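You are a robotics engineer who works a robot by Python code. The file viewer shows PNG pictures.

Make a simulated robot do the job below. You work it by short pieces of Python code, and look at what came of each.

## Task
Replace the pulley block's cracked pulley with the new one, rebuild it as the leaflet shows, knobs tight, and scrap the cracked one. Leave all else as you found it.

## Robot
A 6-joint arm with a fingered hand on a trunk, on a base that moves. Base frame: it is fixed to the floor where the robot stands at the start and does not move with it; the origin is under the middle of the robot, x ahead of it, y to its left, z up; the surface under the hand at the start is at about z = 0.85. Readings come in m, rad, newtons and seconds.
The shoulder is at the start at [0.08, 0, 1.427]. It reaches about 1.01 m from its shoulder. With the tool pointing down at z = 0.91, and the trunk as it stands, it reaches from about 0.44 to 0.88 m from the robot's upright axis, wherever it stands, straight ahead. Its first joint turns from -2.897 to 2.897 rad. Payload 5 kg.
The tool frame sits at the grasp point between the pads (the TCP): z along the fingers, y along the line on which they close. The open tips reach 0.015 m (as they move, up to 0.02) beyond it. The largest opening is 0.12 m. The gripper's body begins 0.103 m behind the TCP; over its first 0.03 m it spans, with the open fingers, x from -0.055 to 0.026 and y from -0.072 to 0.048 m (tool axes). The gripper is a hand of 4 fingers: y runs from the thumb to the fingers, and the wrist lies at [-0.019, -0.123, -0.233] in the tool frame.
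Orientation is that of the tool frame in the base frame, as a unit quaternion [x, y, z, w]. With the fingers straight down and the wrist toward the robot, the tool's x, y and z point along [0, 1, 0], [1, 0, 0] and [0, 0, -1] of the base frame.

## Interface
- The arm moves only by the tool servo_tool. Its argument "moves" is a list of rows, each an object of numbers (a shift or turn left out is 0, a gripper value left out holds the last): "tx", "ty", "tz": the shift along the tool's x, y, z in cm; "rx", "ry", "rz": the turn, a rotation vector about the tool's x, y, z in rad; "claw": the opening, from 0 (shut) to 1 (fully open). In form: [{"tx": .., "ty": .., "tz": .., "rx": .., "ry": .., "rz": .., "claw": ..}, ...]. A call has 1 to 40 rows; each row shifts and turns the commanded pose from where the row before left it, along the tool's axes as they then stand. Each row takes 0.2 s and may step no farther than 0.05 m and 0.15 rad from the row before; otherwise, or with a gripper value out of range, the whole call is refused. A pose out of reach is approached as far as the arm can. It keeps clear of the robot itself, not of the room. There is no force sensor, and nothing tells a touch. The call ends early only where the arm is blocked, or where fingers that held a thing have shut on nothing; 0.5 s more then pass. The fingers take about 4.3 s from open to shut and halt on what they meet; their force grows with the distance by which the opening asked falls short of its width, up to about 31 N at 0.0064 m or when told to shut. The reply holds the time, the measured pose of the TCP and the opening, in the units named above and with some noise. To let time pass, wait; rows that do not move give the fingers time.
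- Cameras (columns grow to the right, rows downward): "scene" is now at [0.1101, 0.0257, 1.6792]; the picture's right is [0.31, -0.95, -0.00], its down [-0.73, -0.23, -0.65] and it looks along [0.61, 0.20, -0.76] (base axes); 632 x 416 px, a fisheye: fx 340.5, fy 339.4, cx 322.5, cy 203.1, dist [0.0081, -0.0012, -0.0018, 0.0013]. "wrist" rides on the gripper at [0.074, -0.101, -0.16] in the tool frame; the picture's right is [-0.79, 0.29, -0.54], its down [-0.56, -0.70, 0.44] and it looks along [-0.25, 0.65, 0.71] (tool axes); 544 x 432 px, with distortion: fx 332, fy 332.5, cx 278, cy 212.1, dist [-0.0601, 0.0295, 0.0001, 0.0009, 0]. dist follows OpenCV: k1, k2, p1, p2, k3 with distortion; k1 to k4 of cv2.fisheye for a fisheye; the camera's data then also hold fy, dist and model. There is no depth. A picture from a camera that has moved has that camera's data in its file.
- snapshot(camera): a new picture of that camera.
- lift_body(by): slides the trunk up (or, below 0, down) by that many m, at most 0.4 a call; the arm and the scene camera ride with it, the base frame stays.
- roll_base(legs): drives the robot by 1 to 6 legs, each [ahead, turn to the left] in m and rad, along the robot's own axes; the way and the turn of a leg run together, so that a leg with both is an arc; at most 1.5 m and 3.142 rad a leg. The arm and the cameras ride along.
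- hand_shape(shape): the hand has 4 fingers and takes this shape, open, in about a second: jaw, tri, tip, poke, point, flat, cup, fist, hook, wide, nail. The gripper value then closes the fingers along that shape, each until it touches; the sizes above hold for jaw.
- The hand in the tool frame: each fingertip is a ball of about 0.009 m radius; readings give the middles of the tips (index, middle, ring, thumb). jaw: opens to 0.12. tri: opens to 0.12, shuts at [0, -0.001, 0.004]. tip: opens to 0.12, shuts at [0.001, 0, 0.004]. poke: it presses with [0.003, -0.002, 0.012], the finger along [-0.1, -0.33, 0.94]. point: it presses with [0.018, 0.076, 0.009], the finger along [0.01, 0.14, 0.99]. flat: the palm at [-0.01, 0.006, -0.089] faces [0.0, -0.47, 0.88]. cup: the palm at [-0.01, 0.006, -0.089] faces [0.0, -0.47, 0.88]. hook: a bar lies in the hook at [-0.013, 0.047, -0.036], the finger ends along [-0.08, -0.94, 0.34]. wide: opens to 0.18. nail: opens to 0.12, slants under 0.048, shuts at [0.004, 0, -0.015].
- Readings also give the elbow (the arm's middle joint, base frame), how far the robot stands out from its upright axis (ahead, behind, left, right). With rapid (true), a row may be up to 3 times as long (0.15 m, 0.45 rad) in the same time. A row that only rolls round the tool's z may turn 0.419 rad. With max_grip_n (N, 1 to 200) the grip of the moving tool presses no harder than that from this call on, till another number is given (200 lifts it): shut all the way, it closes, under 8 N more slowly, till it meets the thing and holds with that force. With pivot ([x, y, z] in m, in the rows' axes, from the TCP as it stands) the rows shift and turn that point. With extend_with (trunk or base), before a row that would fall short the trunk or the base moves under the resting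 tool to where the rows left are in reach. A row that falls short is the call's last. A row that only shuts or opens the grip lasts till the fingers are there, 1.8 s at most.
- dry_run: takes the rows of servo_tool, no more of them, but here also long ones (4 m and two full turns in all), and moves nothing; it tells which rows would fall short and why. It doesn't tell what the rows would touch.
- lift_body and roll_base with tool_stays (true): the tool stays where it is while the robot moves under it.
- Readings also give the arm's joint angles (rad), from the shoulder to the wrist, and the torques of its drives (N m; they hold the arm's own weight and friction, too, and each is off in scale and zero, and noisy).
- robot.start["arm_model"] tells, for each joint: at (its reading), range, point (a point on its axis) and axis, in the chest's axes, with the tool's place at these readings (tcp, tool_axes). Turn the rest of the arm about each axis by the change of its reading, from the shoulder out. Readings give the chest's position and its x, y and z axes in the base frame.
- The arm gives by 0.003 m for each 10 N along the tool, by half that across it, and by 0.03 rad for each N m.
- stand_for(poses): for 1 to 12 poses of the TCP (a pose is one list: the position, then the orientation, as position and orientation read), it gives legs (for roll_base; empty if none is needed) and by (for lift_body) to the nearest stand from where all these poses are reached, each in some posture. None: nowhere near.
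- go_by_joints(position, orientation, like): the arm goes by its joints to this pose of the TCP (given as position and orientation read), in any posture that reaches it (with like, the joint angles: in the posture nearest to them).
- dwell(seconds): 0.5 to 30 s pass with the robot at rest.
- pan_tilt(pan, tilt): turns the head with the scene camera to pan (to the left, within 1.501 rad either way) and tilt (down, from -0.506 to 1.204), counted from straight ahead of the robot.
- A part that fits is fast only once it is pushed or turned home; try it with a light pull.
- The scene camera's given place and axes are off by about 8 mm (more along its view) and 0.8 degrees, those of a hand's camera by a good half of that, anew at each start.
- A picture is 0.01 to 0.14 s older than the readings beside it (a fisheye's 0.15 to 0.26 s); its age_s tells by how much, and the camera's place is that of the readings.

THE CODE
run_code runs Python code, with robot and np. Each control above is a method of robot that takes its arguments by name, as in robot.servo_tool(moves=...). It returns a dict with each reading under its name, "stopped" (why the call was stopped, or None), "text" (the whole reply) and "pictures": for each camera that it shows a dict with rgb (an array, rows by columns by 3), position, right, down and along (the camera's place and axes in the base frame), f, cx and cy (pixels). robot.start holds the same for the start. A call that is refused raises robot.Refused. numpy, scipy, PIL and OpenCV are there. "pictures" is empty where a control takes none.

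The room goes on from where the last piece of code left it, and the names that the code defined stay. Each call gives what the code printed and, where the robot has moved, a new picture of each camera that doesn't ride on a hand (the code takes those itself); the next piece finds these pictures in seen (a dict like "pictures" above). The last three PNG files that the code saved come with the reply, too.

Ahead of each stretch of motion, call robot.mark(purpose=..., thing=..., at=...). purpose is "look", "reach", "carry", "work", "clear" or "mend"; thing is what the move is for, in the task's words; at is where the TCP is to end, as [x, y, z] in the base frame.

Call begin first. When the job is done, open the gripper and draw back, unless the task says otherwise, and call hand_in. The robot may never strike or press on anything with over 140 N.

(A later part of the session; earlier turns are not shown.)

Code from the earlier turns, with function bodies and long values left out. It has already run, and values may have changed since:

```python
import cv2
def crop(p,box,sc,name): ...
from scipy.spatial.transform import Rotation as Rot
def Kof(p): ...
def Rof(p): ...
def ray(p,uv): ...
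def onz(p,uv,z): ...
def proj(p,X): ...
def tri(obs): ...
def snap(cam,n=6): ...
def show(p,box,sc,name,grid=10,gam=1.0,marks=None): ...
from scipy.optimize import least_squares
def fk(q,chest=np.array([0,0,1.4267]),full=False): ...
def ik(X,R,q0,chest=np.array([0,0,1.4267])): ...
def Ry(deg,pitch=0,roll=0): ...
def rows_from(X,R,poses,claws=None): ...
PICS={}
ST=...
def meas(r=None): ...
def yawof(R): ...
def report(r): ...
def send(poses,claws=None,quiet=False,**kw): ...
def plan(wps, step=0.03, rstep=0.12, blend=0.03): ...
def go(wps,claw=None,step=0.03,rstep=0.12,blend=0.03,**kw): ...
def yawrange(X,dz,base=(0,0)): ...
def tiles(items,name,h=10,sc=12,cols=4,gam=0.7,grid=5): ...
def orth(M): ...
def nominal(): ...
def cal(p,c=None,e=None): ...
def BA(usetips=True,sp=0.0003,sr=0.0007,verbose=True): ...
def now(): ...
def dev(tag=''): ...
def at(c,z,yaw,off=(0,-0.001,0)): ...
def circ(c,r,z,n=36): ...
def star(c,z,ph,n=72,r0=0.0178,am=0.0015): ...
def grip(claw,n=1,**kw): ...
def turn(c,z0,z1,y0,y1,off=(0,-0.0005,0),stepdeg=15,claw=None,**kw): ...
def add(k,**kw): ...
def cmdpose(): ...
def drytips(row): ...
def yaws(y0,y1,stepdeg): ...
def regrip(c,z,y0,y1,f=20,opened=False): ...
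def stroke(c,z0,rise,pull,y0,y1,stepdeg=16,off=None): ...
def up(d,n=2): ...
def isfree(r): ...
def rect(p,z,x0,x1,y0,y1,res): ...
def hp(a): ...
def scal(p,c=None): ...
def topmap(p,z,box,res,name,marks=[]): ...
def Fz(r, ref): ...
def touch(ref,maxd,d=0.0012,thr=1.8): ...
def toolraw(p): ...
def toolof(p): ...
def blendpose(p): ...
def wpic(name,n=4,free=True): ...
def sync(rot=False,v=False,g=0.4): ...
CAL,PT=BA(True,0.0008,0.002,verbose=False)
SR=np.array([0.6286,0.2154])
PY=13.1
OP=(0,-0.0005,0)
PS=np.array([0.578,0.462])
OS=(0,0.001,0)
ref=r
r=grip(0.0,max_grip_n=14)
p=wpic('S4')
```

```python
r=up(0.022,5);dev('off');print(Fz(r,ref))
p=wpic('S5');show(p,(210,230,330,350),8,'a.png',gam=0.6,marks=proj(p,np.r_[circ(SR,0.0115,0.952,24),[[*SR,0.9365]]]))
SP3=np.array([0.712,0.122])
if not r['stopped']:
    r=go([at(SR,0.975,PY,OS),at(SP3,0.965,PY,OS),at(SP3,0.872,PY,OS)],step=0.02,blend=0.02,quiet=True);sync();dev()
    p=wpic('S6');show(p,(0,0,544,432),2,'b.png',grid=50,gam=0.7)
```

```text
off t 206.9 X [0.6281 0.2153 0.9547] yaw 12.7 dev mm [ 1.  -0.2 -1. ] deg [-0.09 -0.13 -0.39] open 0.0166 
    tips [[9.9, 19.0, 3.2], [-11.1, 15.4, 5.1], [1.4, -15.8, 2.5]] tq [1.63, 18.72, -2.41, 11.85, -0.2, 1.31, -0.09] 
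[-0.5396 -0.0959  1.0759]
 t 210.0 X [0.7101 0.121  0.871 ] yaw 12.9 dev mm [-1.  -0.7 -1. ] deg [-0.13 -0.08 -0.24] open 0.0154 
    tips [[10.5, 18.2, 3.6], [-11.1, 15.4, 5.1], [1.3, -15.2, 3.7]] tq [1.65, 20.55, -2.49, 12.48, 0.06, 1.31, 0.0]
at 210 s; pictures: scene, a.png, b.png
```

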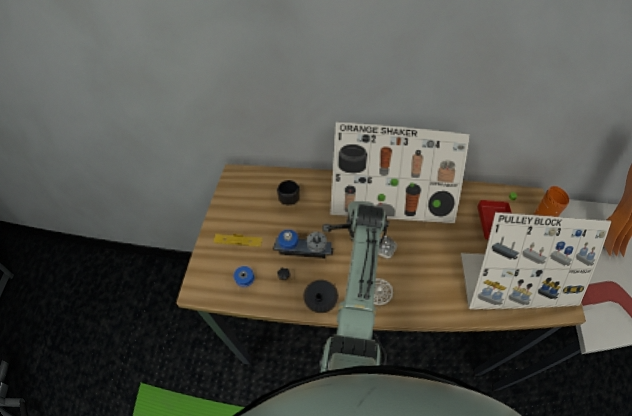

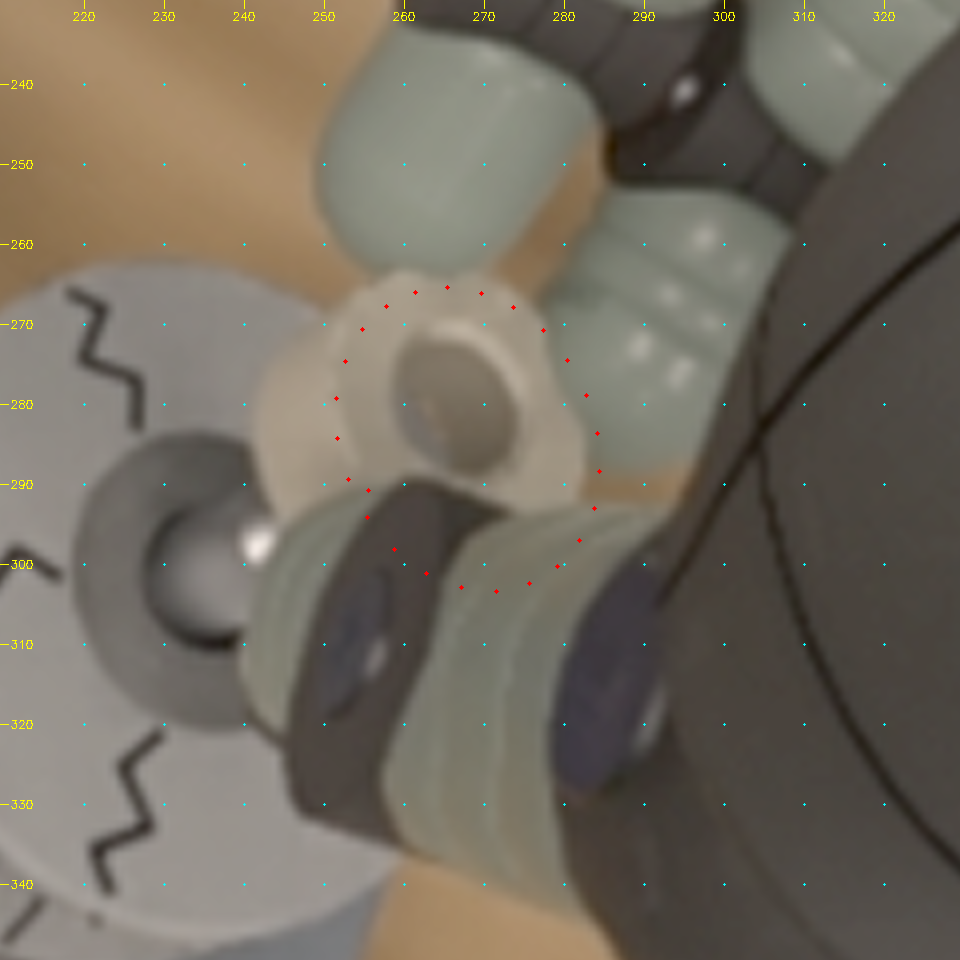

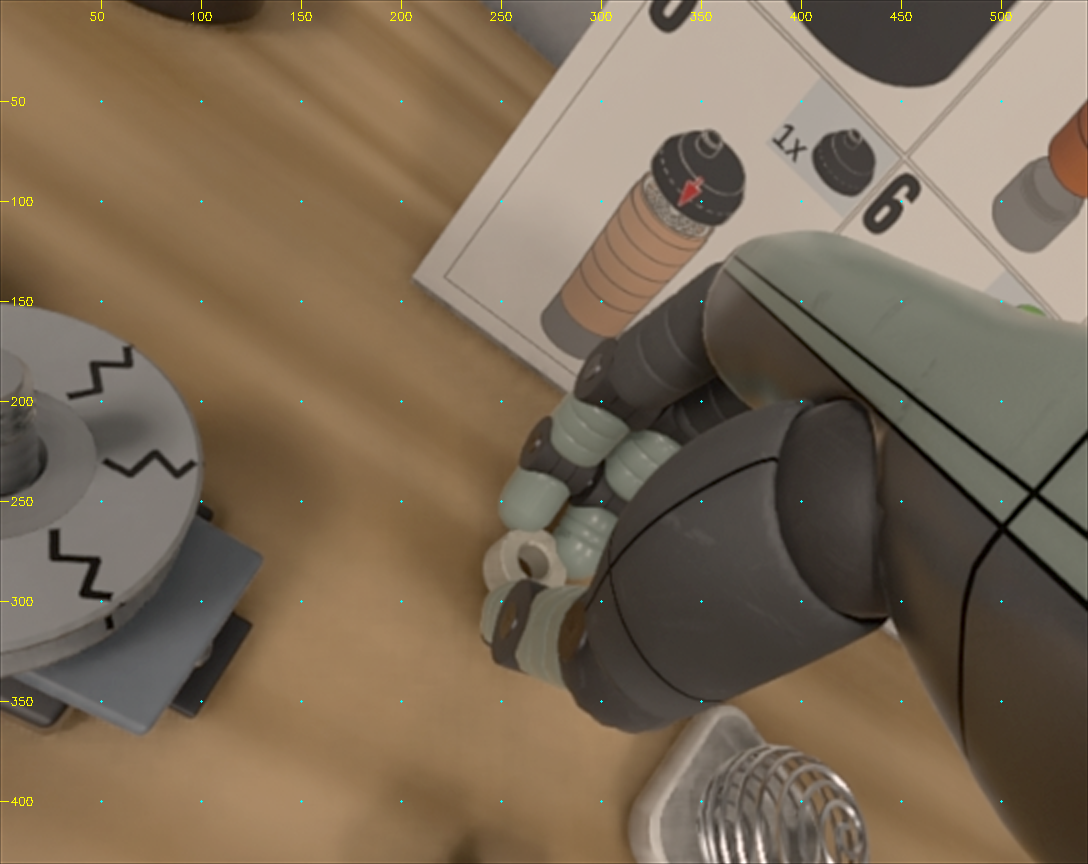

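```python
show(p,(210,230,330,350),8,'a.png',gam=0.6)
ref=ST['last'];r=go([at(SP3,0.8655,PY,OS)],step=0.003,quiet=True);sync();F=Fz(r,ref);print(F);dev()
p=wpic('S7');show(p,(210,230,330,350),8,'b.png',gam=0.6)
```

```text
[-1.0855 -0.598   1.7765]
 t 211.1 X [0.7103 0.1207 0.866 ] yaw 12.8 dev mm [-0.7 -1.1  0.8] deg [-0.02 -0.12 -0.28] open 0.0157 
    tips [[9.8, 17.5, 3.6], [-12.6, 15.1, 5.0], [0.3, -16.2, 2.7]] tq [1.44, 20.47, -2.59, 11.84, 0.16, 1.31, -0.09]
at 211 s; pictures: scene, a.png, b.png
```

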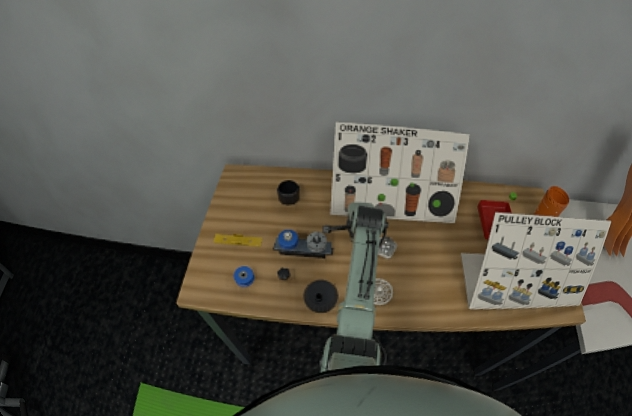

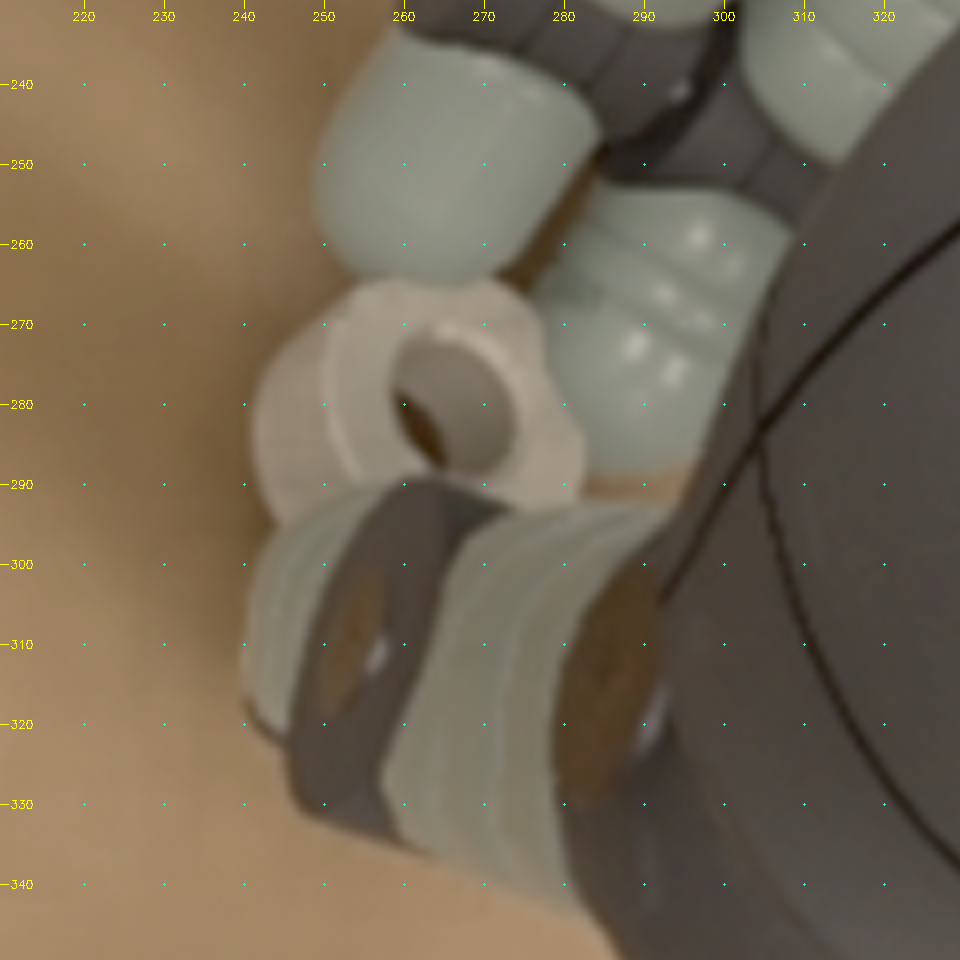

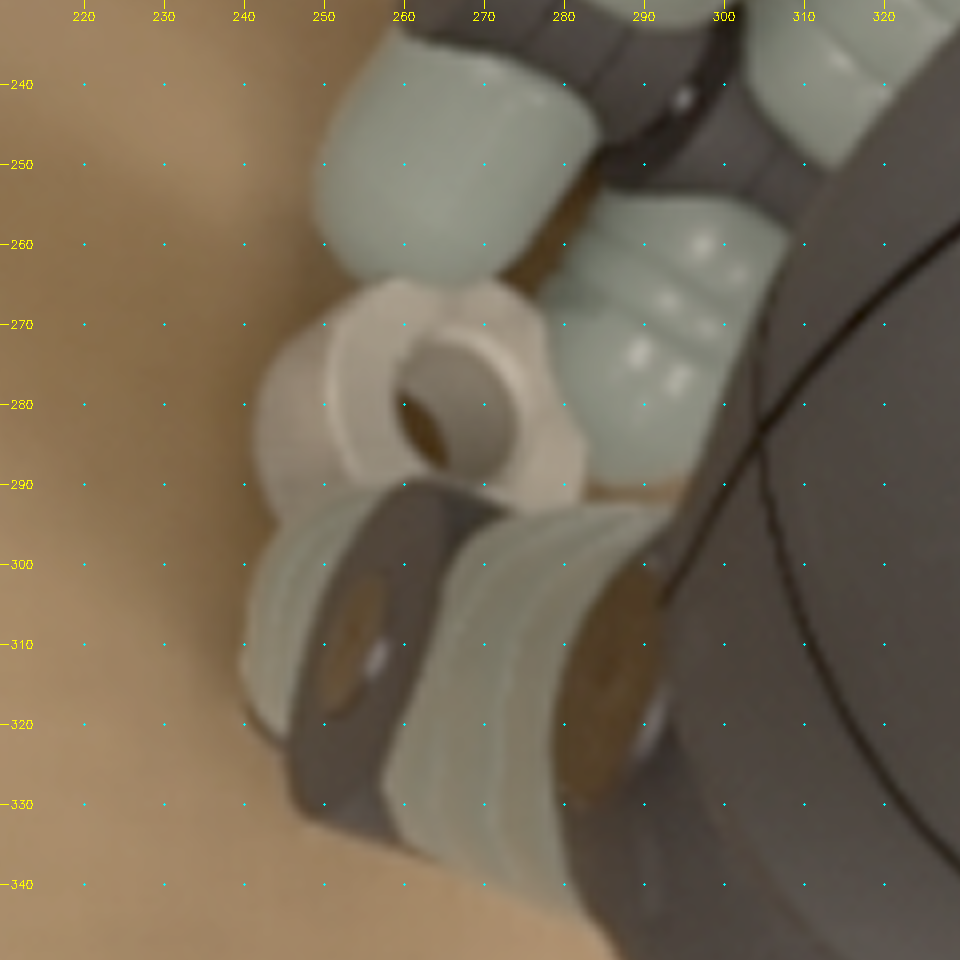

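```python
robot.mark(purpose='clear',thing='upper spacer',at=[*SP3,0.95])
grip(0.3);sync();Z3=ST['X'][2];p=wpic('S8');show(p,(210,230,330,350),8,'a.png',gam=0.6,marks=proj(p,circ(SP3,0.0115,0.8617,24)))
r=go([at(SP3,0.89,PY,OS)],step=0.012,quiet=True);sync(True)
p=wpic('S9');show(p,(210,230,330,350),8,'b.png',gam=0.6,marks=proj(p,circ(SP3,0.0115,0.8617,24)))
robot.mark(purpose='reach',thing='cracked pulley',at=[*SR,0.9035])
OW=(0,0.0005,0)
ps=plan([at(SP3,0.972,PY,OW),at(SR,0.972,PY,OW),at(SR,0.94,PY,OW)],step=0.022,blend=0.025)
r=send(ps,[0.3,0.45]+[0.63]*(len(ps)-2),quiet=True);sync(True);dev()
p=wpic('C0');show(p,(170,200,340,380),5.5,'c.png',gam=0.6,marks=proj(p,np.r_[circ(SR,0.0288,0.9114),[[*SR,0.9365]]]))
```

```text
STOPPED clock: 213.2
position: [0.7103, 0.1217, 0.8681]
orientation: [0.623, 0.782, 0.001, 0.0]
opening: 0.0348
shape: tri
fingertips: [[0.0108, 0.0255, 0.0039], [-0.011, 0.026, 0.0035], [-0.033, -0.0082, -0.0658], [-0.0008, -0.0264, 0.003]]
joint angles: [-0.145, 0.36, 0.0, 1.244, 0.058, -0.958, -0.096]
joint torques: [1.35, 20.89, -2.57, 12.54, 0.04, 1.29, -0.01]
elbow: [0.2587, 0.0276, 1.1329]
joints allow a turn about the tool's z of: [1.571, -1.222]
trunk travel left (down, up): [-0.776, 0.064]
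robot x, y, heading: [-0.0006, 0.0014, -0.001]
stands out: [0.786, 0.296, 0.338, 0.338]
chest position: [0.0008, 0.001, 1.4958]
chest axes: [[1.0, 0.0, 0.0], [0.0, 1.0, 0.0], [0.0, 0.0, 1.0]]
head pan, tilt: [0.312, 0.869]
stopped in row 1: the held thing left the tool; the commanded pose is now the measured one
  sync [ -0.3   0.3 -22.1] [ 0.   -0.04 -0.1 ]
 t 216.3 X [0.627  0.2154 0.941 ] yaw 12.9 dev mm [-1.3  0.2  1. ] deg [-0.03 -0.04 -0.17] open 0.0741 
    tips [[12.4, 47.5, 5.4], [-11.2, 47.0, 5.0], [-0.1, -47.9, 4.2]] tq [1.3, 17.97, -2.62, 12.56, -0.19, 1.47, -0.01]
at 216 s; pictures: scene, a.png, b.png, c.png
```

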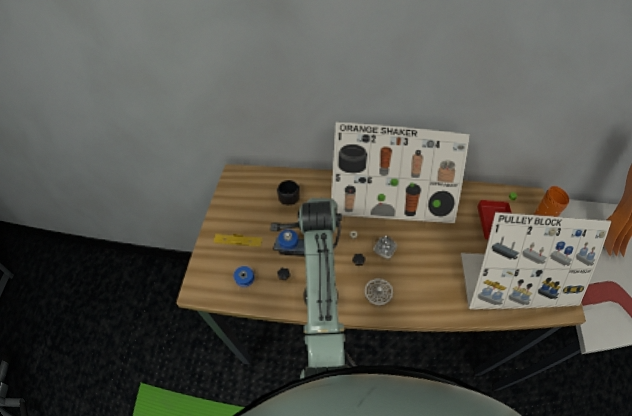

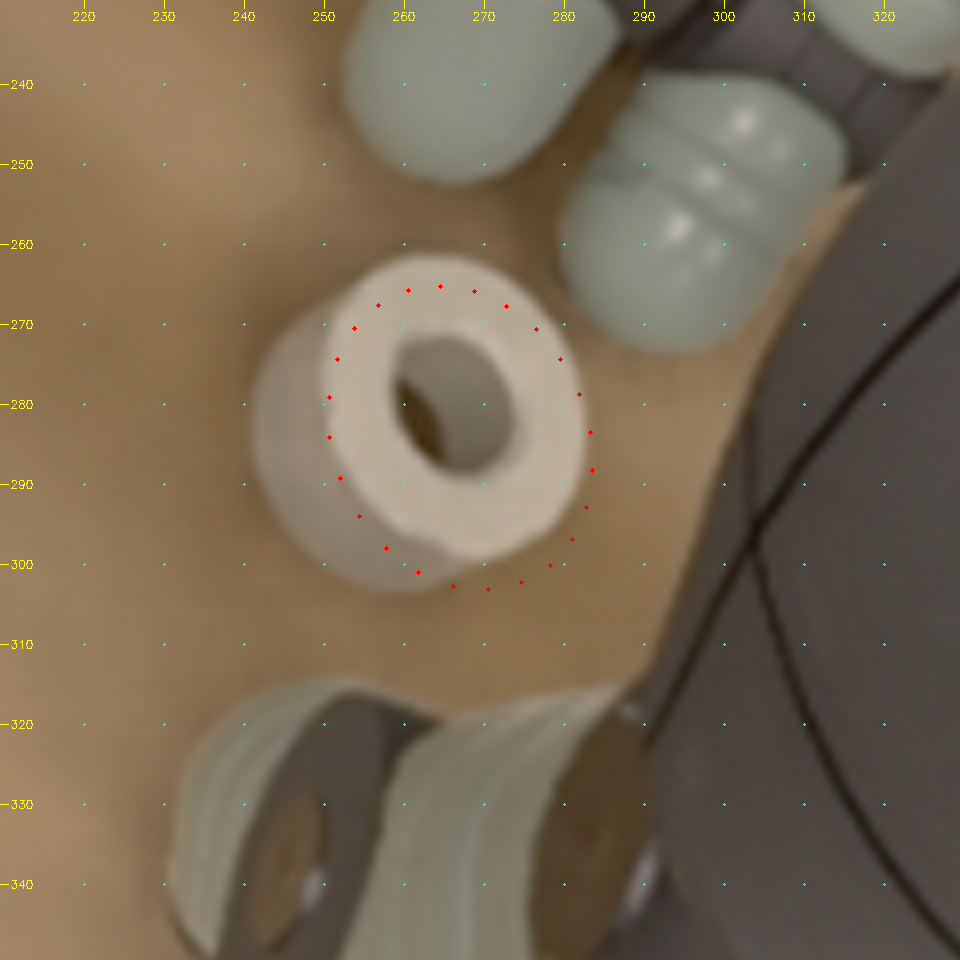

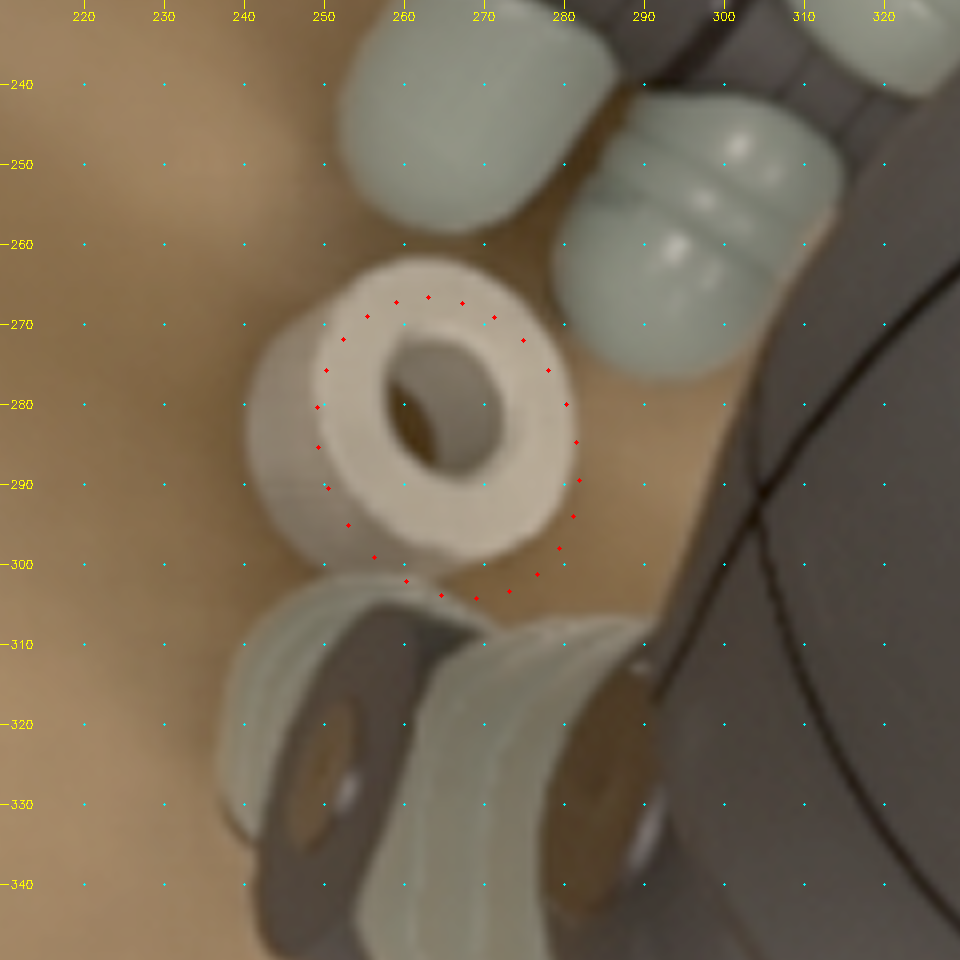

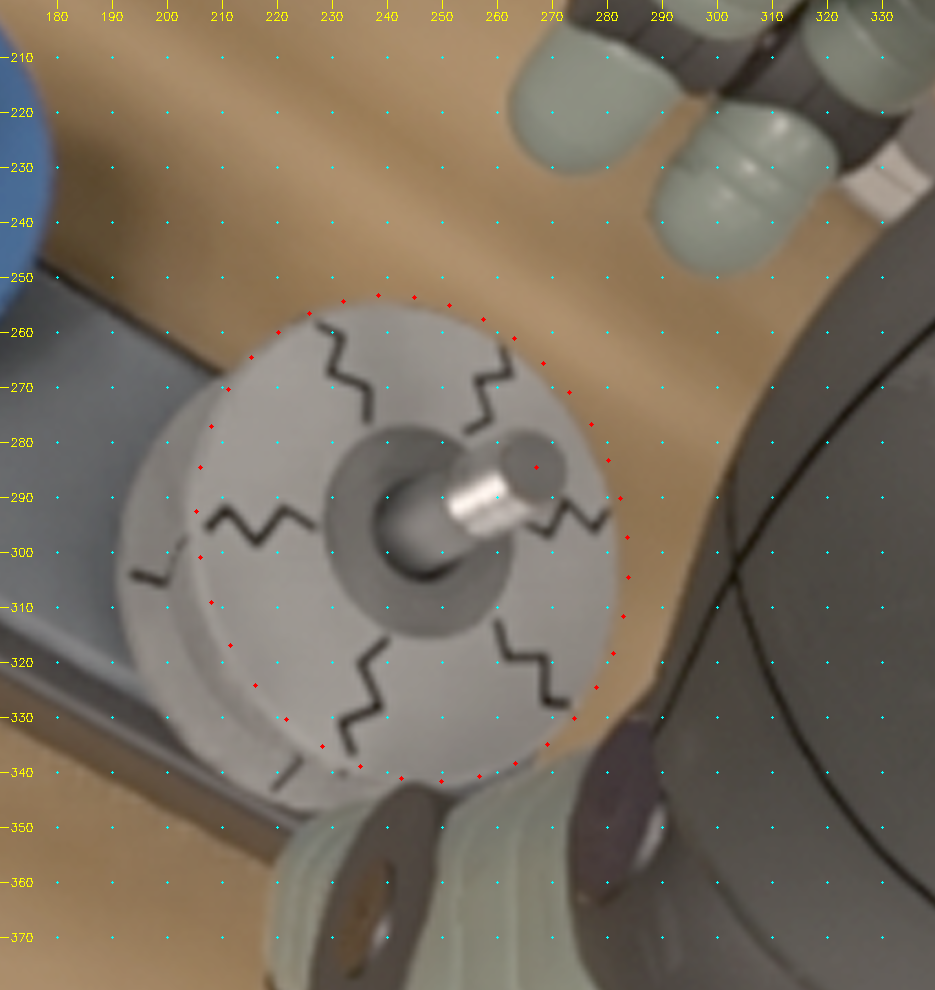

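```python
r=go([at(SR,0.904,PY,OW)],step=0.01,quiet=True);sync();ref=r;dev()
p=wpic('C1');show(p,(190,210,340,360),6.5,'a.png',gam=0.6,marks=proj(p,np.r_[circ(SR,0.0288,0.9114),[[*SR,0.9365]]]))
r=grip(0.0,max_grip_n=14);sync();dev('closed');print(Fz(r,ref))
p=wpic('C2');show(p,(190,210,340,360),6.5,'b.png',gam=0.6,marks=proj(p,np.r_[circ(SR,0.0288,0.9114),[[*SR,0.9365]]]))
SP4=np.array([0.63,-0.095])
robot.mark(purpose='carry',thing='cracked pulley off the stud and aside',at=[*SP4,0.868])
r=up(0.012,4);dev('12mm');print(Fz(r,ref))
p=wpic('C3');show(p,(190,210,340,360),6.5,'c.png',gam=0.6,marks=proj(p,np.r_[circ(SR,0.0288,0.9234),[[*SR,0.9365]]]))
```

```text
t 217.7 X [0.6288 0.2149 0.903 ] yaw 12.9 dev mm [ 0.6 -0.4 -1. ] deg [-0.06 -0.07 -0.19] open 0.0741 
    tips [[12.4, 47.5, 5.4], [-11.2, 47.0, 5.0], [-0.1, -47.9, 4.2]] tq [1.22, 17.36, -2.54, 12.71, -0.25, 1.46, -0.01] 
closed t 219.8 X [0.6287 0.215  0.9033] yaw 12.9 dev mm [ 0.5 -0.2 -0.8] deg [-0.05 -0.13 -0.18] open 0.0454 
    tips [[11.0, 29.6, 4.3], [-10.6, 30.0, 4.1], [0.4, -32.1, 2.7]] tq [1.2, 17.96, -2.52, 12.91, -0.18, 1.43, -0.03] 
[ 0.2584 -0.0747 -0.7175]
12mm t 220.9 X [0.6276 0.2151 0.9162] yaw 12.8 dev mm [-0.6 -0.   0.2] deg [ 0.01 -0.06 -0.27] open 0.0447 
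    tips [[11.0, 30.4, 5.1], [-10.6, 30.0, 4.1], [0.4, -32.1, 2.7]] tq [1.44, 18.71, -2.63, 12.49, -0.19, 1.5, -0.05] 
[-1.2252 -0.4534  0.4547]
at 221 s; pictures: scene, a.png, b.png, c.png
```

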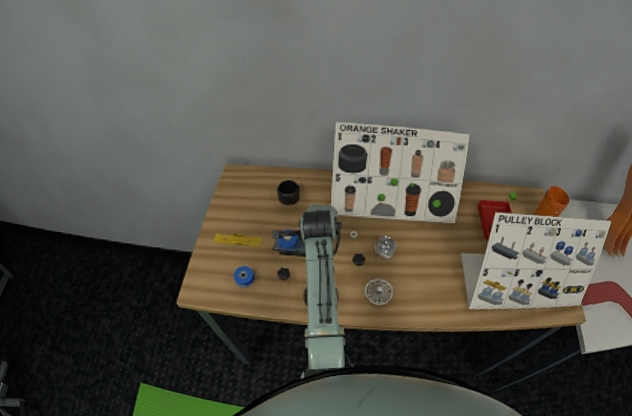

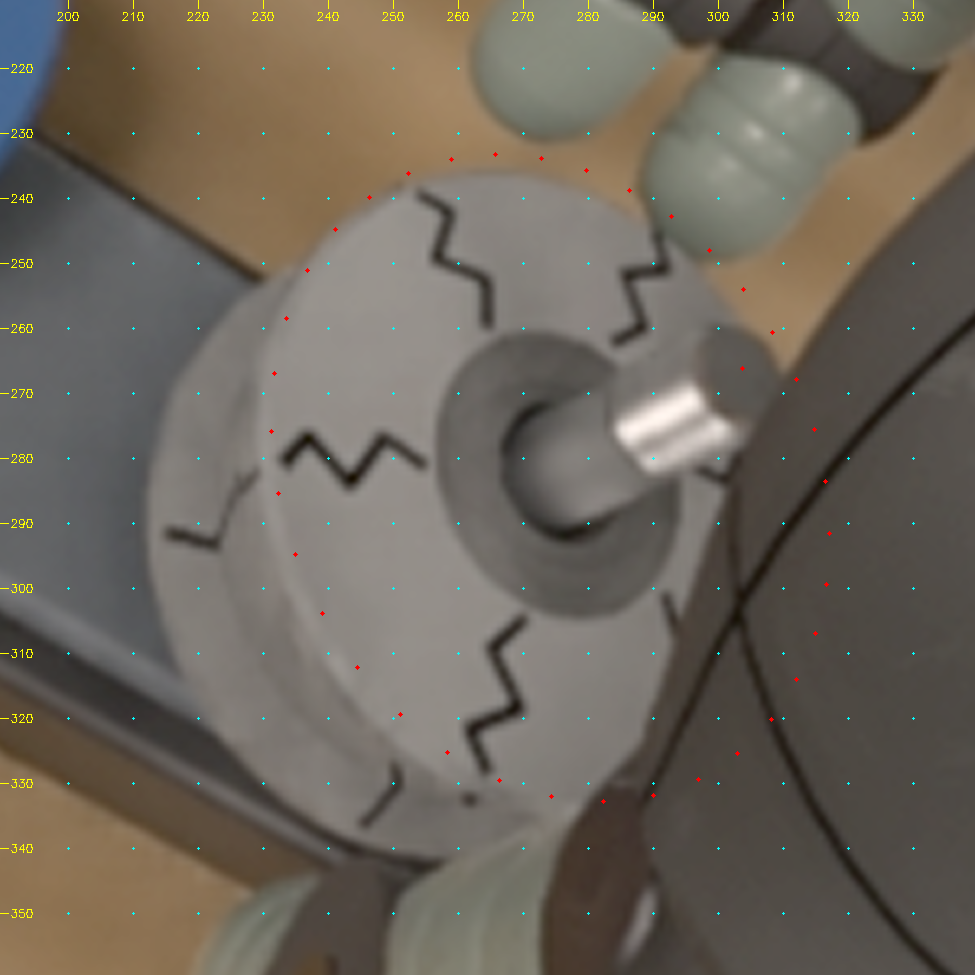

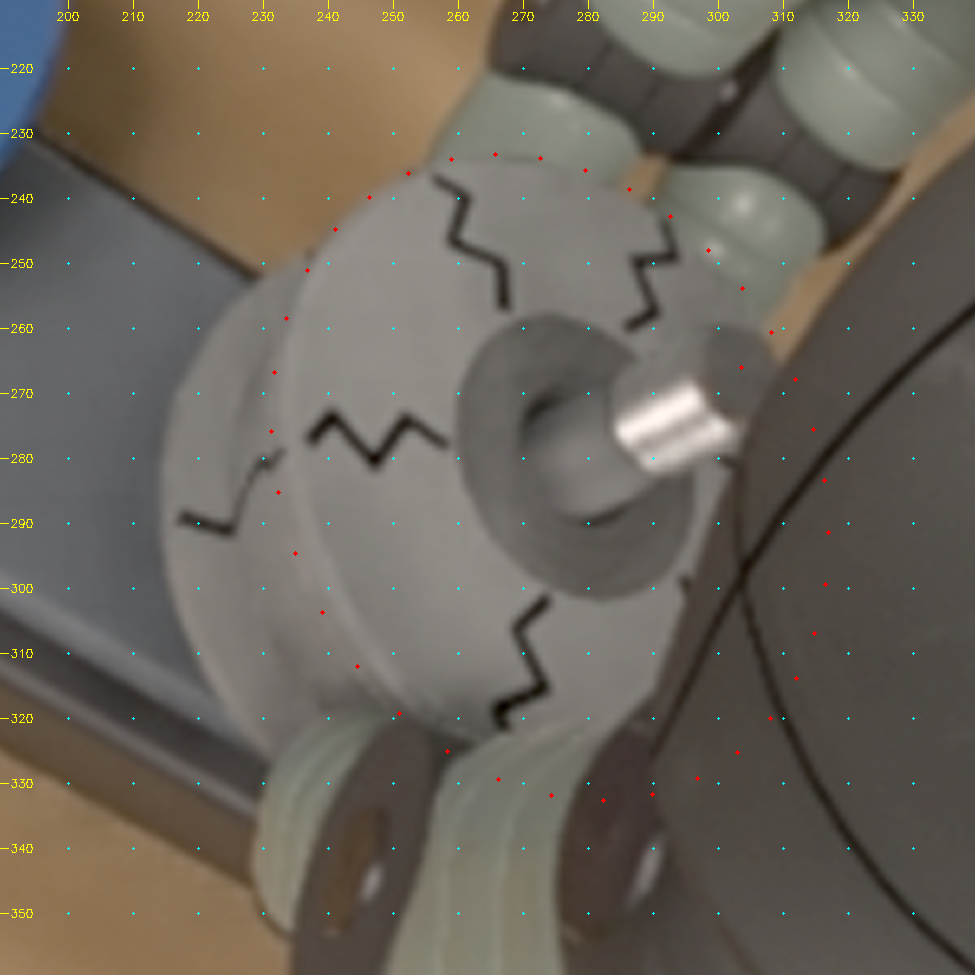

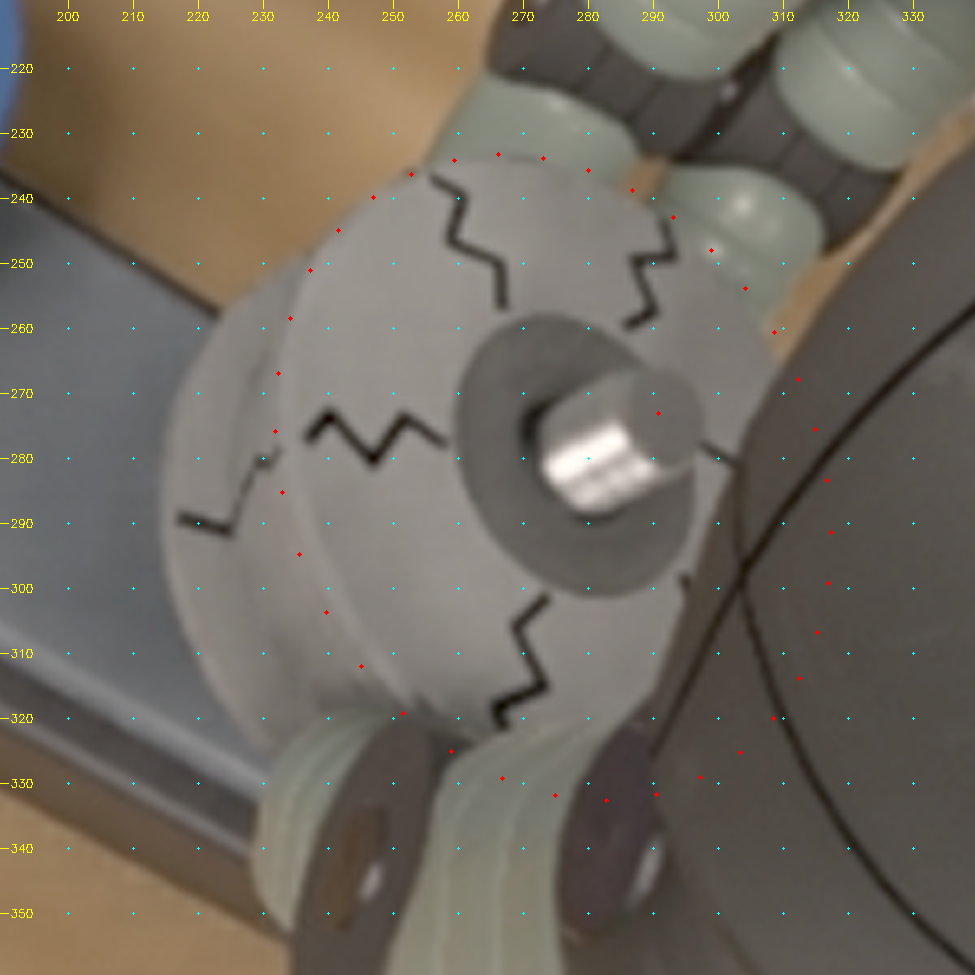

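```python
r=up(0.022,4);dev('34mm');print(Fz(r,ref))
if not r['stopped'] and abs(Fz(r,ref)[2])<5:
    r=up(0.022,4);dev('56mm');print(Fz(r,ref))
p=wpic('C4');show(p,(190,210,340,360),6.5,'c.png',gam=0.6,marks=proj(p,np.r_[[[*SR,0.9365],[*SR,0.8864]]]))
def refine(pa,pb,uv,guess,h=5):
    a=cv2.cvtColor(pa['rgb'],cv2.COLOR_RGB2GRAY).astype(np.float32);b=cv2.cvtColor(pb['rgb'],cv2.COLOR_RGB2GRAY).astype(np.float32)
    t=cv2.getRectSubPix(a,(2*h+1,2*h+1),tuple(map(float,uv)));t=(t-t.mean())/t.std()
    from scipy.ndimage import map_coordinates
    yy,xx=np.mgrid[-h:h+1,-h:h+1]
    def f(v):
        s=map_coordinates(b,[yy+v[1],xx+v[0]],order=1);return ((s-s.mean())/s.std()-t).ravel()
    s=least_squares(f,np.array(guess,float),diff_step=1e-3);return s.x
uvs=[(259,242),(256.5,249),(264.3,252.5),(292.3,251),(286,251.5),(288.5,260),(236.8,276.5),(243.3,284),(248.3,276.7),(265.2,309),(269.3,318.5),(222.7,293.5),(216,291.7)]
pa=cal(PICS['C1']);Xa,Ra=pa['tool']
def oncyl(p,uv,c,rad):
    d=ray(p,uv);o=p['position'];a=d[:2]@d[:2];b=(o[:2]-c)@d[:2];cc=(o[:2]-c)@(o[:2]-c)-rad**2;return o+d*(-b-np.sqrt(b*b-a*cc))/a
P3=np.array([onz(pa,uv,0.9114) for uv in uvs[:11]]+[oncyl(pa,uvs[11],SR,0.0245),oncyl(pa,uvs[12],SR,0.0275)]);print(P3[-2:])
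Pt=(P3-Xa)@Ra;ct=(np.array([*SR,0.899])-Xa)@Ra;print('centre in tool',ct)
for k in ['C2','C4']:
    ub=np.array([refine(pa,PICS[k],uv,np.array(uv)+[3,-2.7],4) for uv in uvs])
    f=lambda v:(proj(pa,(Rot.from_rotvec(v[3:]).apply(Pt-ct)+ct+v[:3])@Ra.T+Xa)-ub).ravel()
    s=least_squares(f,np.zeros(6),x_scale=0.001,loss='soft_l1',f_scale=0.2);print(k,s.x[:3]*1000,np.degrees(s.x[3:]),np.abs(s.fun).round(1))
```

```text
34mm t 222.0 X [0.6284 0.2148 0.9378] yaw 12.8 dev mm [ 0.3 -0.2 -0.2] deg [-0.07 -0.04 -0.25] open 0.0446 
    tips [[11.0, 30.4, 5.1], [-10.6, 30.0, 4.1], [0.4, -32.1, 2.7]] tq [1.59, 18.66, -2.78, 12.46, -0.16, 1.44, -0.08] 
[-0.9218 -0.3125  0.2835]
56mm t 223.4 X [0.6291 0.2148 0.9607] yaw 12.8 dev mm [ 1.  -0.3  0.7] deg [-0.08 -0.23 -0.27] open 0.0446 
    tips [[11.3, 29.1, 5.1], [-10.6, 30.0, 4.1], [0.4, -32.1, 2.7]] tq [1.46, 18.93, -2.52, 12.55, -0.23, 1.39, -0.08] 
[-0.6908 -0.107  -0.1816]
[[0.6102 0.2316 0.8904]
 [0.6093 0.2349 0.8883]]
centre in tool [0.0002 0.     0.0049]
C2 [-0.1483  1.1922 -1.1577] [ 2.1449  1.4238 -0.289 ] [0.  0.  0.2 0.  0.  0.1 0.1 0.1 0.  0.1 0.1 0.  0.  0.  0.1 0.1 0.  0.1
 0.1 0.1 0.  0.1 0.1 0.  0.1 0.2]
C4 [-0.0159  1.043  -1.3827] [ 2.5625  1.2729 -0.2782] [0.  0.  0.3 0.  0.1 0.2 0.1 0.  0.  0.1 0.1 0.1 0.  0.  0.1 0.  0.  0.1
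 0.1 0.1 0.1 0.1 0.1 0.  0.2 0.2]
at 223 s; pictures: scene, c.png
```

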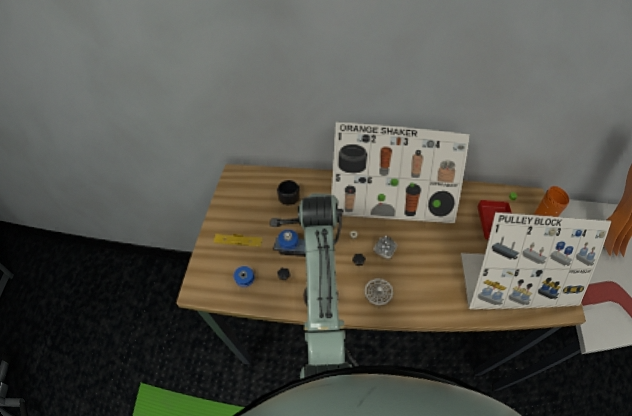

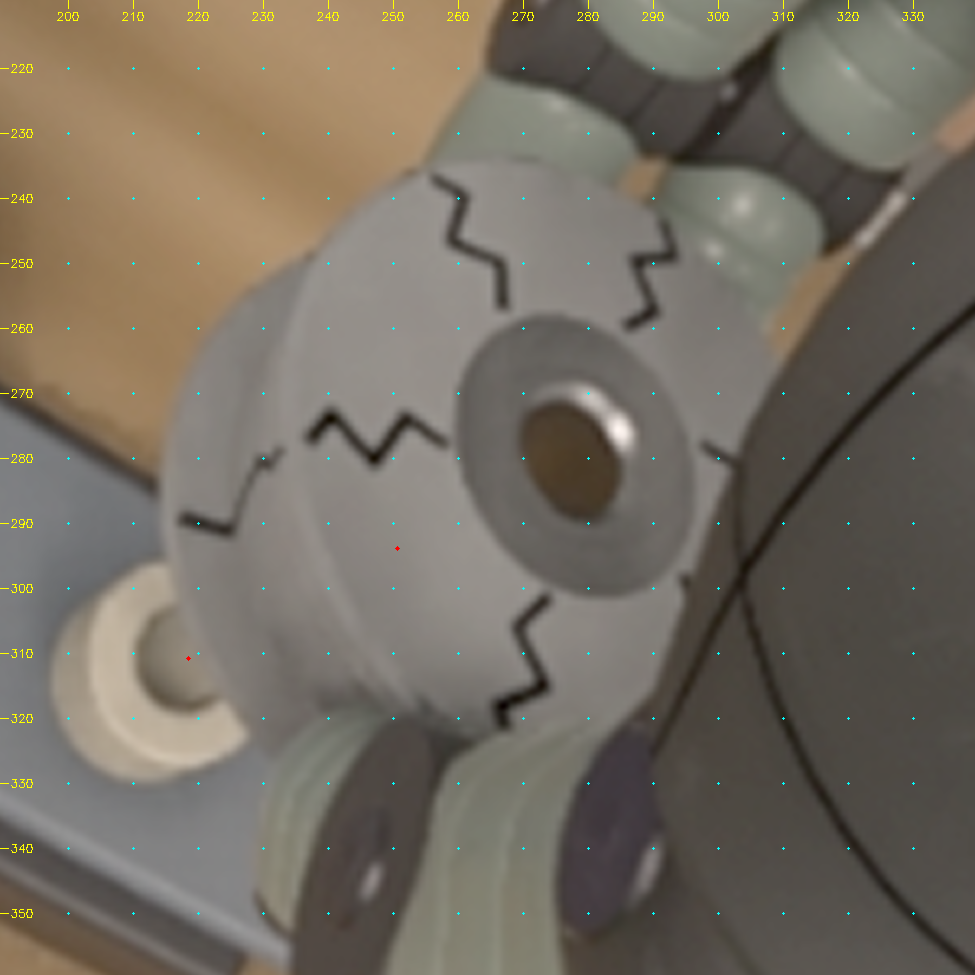

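```python
TW=Rot.from_rotvec(np.radians([2.56,1.27,0])).as_matrix();CW=np.array([0.0002,0.001,0.0035])
def hold(c,z,yaw,T=TW,cc=CW):
    R=Ry(yaw)@T.T;return np.array([c[0],c[1],z])-R@cc,R
SP4=np.array([0.645,-0.11])
robot.mark(purpose='carry',thing='cracked pulley aside',at=[*SP4,0.867])
r=go([at(SR,0.985,PY,OW),hold(SP4,0.98,-45),hold(SP4,0.955,-45)],step=0.028,blend=0.025,quiet=True);sync(True);dev()
p=wpic('B0');show(p,(0,0,544,432),2,'a.png',grid=50,gam=0.7)
r=go([hold(SP4,0.869,-45)],step=0.018,quiet=True);sync();ref=r
r=go([hold(SP4,0.8632,-45)],step=0.003,quiet=True);sync();dev();print(Fz(r,ref))
p=wpic('B1');show(p,(0,0,544,432),2,'b.png',grid=50,gam=0.7)
```

```text
t 226.9 X [ 0.6436 -0.1098  0.9567] yaw -44.9 dev mm [-0.1 -0.6 -1.8] deg [ 0.04 -0.11  0.16] open 0.0446 
    tips [[11.3, 29.1, 5.1], [-10.6, 30.0, 4.1], [0.4, -32.1, 2.7]] tq [1.69, 17.42, -2.47, 12.64, -0.97, 1.32, -0.06] 
 t 229.0 X [ 0.6444 -0.1102  0.8663] yaw -45.2 dev mm [ 0.2 -1.  -0.4] deg [ 0.06 -0.03 -0.25] open 0.0416 
    tips [[11.8, 28.7, 5.7], [-12.5, 29.5, 5.3], [-0.1, -33.1, 3.9]] tq [2.02, 17.5, -2.31, 12.31, -0.93, 0.99, -0.08] 
[ 0.2582 -0.2309  0.382 ]
at 229 s; pictures: scene, a.png, b.png
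```

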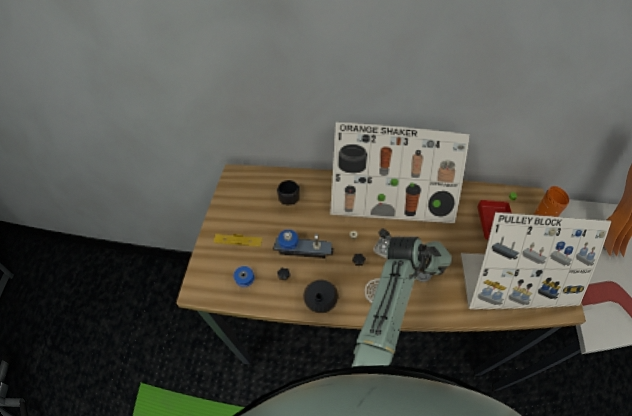

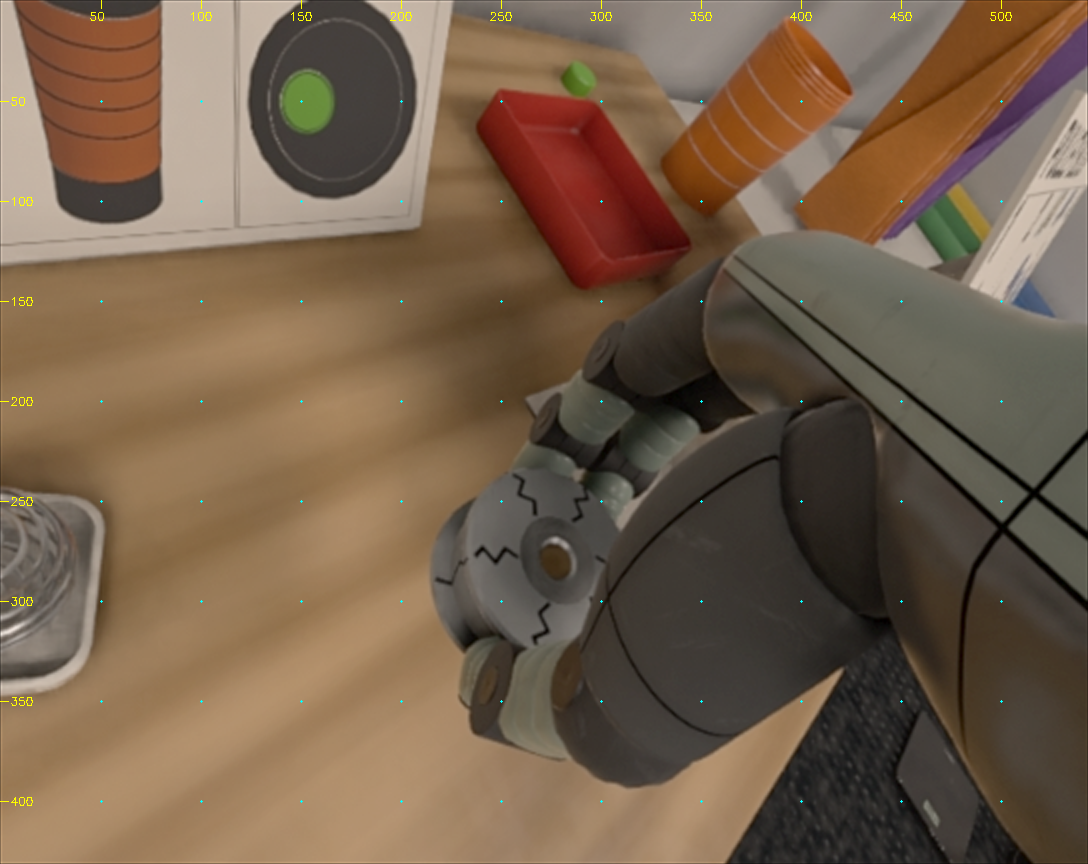

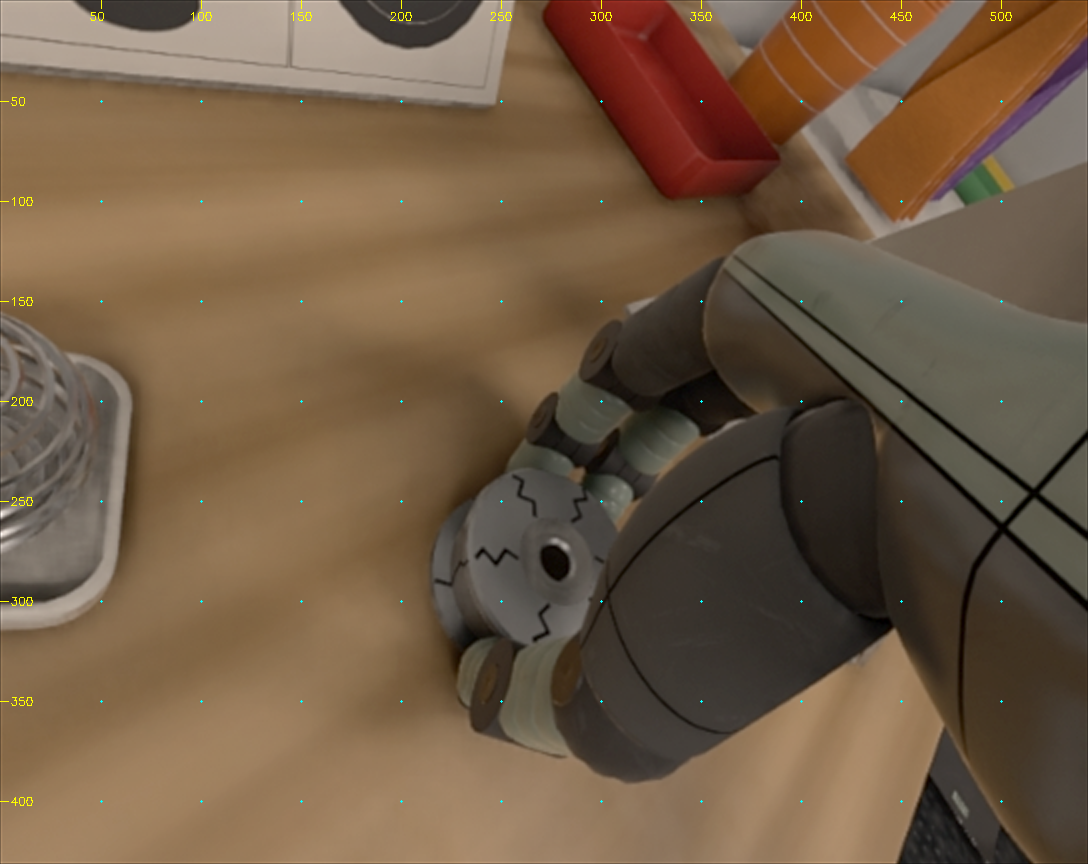

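```python
robot.mark(purpose='clear',thing='cracked pulley',at=[*SP4,0.95])
grip(0.63);sync();p=wpic('B2');show(p,(190,210,340,360),6.5,'a.png',gam=0.6,marks=proj(p,circ(SP4,0.0288,0.8747)))
NP=PT['nP'][:2].copy();print(PT['nP'])
robot.mark(purpose='reach',thing='new pulley',at=[*NP,0.8665])
YN=25
def path(): return [hold(SP4,0.99,-45),hold(NP,0.99,YN),hold(NP,0.905,YN)]
r=go(path(),step=0.035,blend=0.04,quiet=True);sync(True)
if r['stopped'] and 'left the tool' in r['stopped']: r=go(path(),step=0.035,blend=0.04,quiet=True);sync(True)
dev()
p=wpic('N0');show(p,(170,220,330,380),6,'b.png',gam=0.6,marks=proj(p,np.r_[circ(NP,0.0288,0.8747),circ(NP,0.0125,0.8747),[[*NP,0.8747]]]))
```

```text
[0.4684 0.3835 0.8748]
 t 236.5 X [0.4688 0.3839 0.908 ] yaw 25.2 dev mm [ 1.   1.  -0.4] deg [0.1  0.04 0.17] open 0.0747 
    tips [[11.4, 46.3, 4.8], [-10.5, 47.2, 5.3], [-0.1, -47.8, 3.6]] tq [1.86, 14.91, -2.7, 12.21, -0.54, 1.38, -0.04]
at 236 s; pictures: scene, a.png, b.png
```

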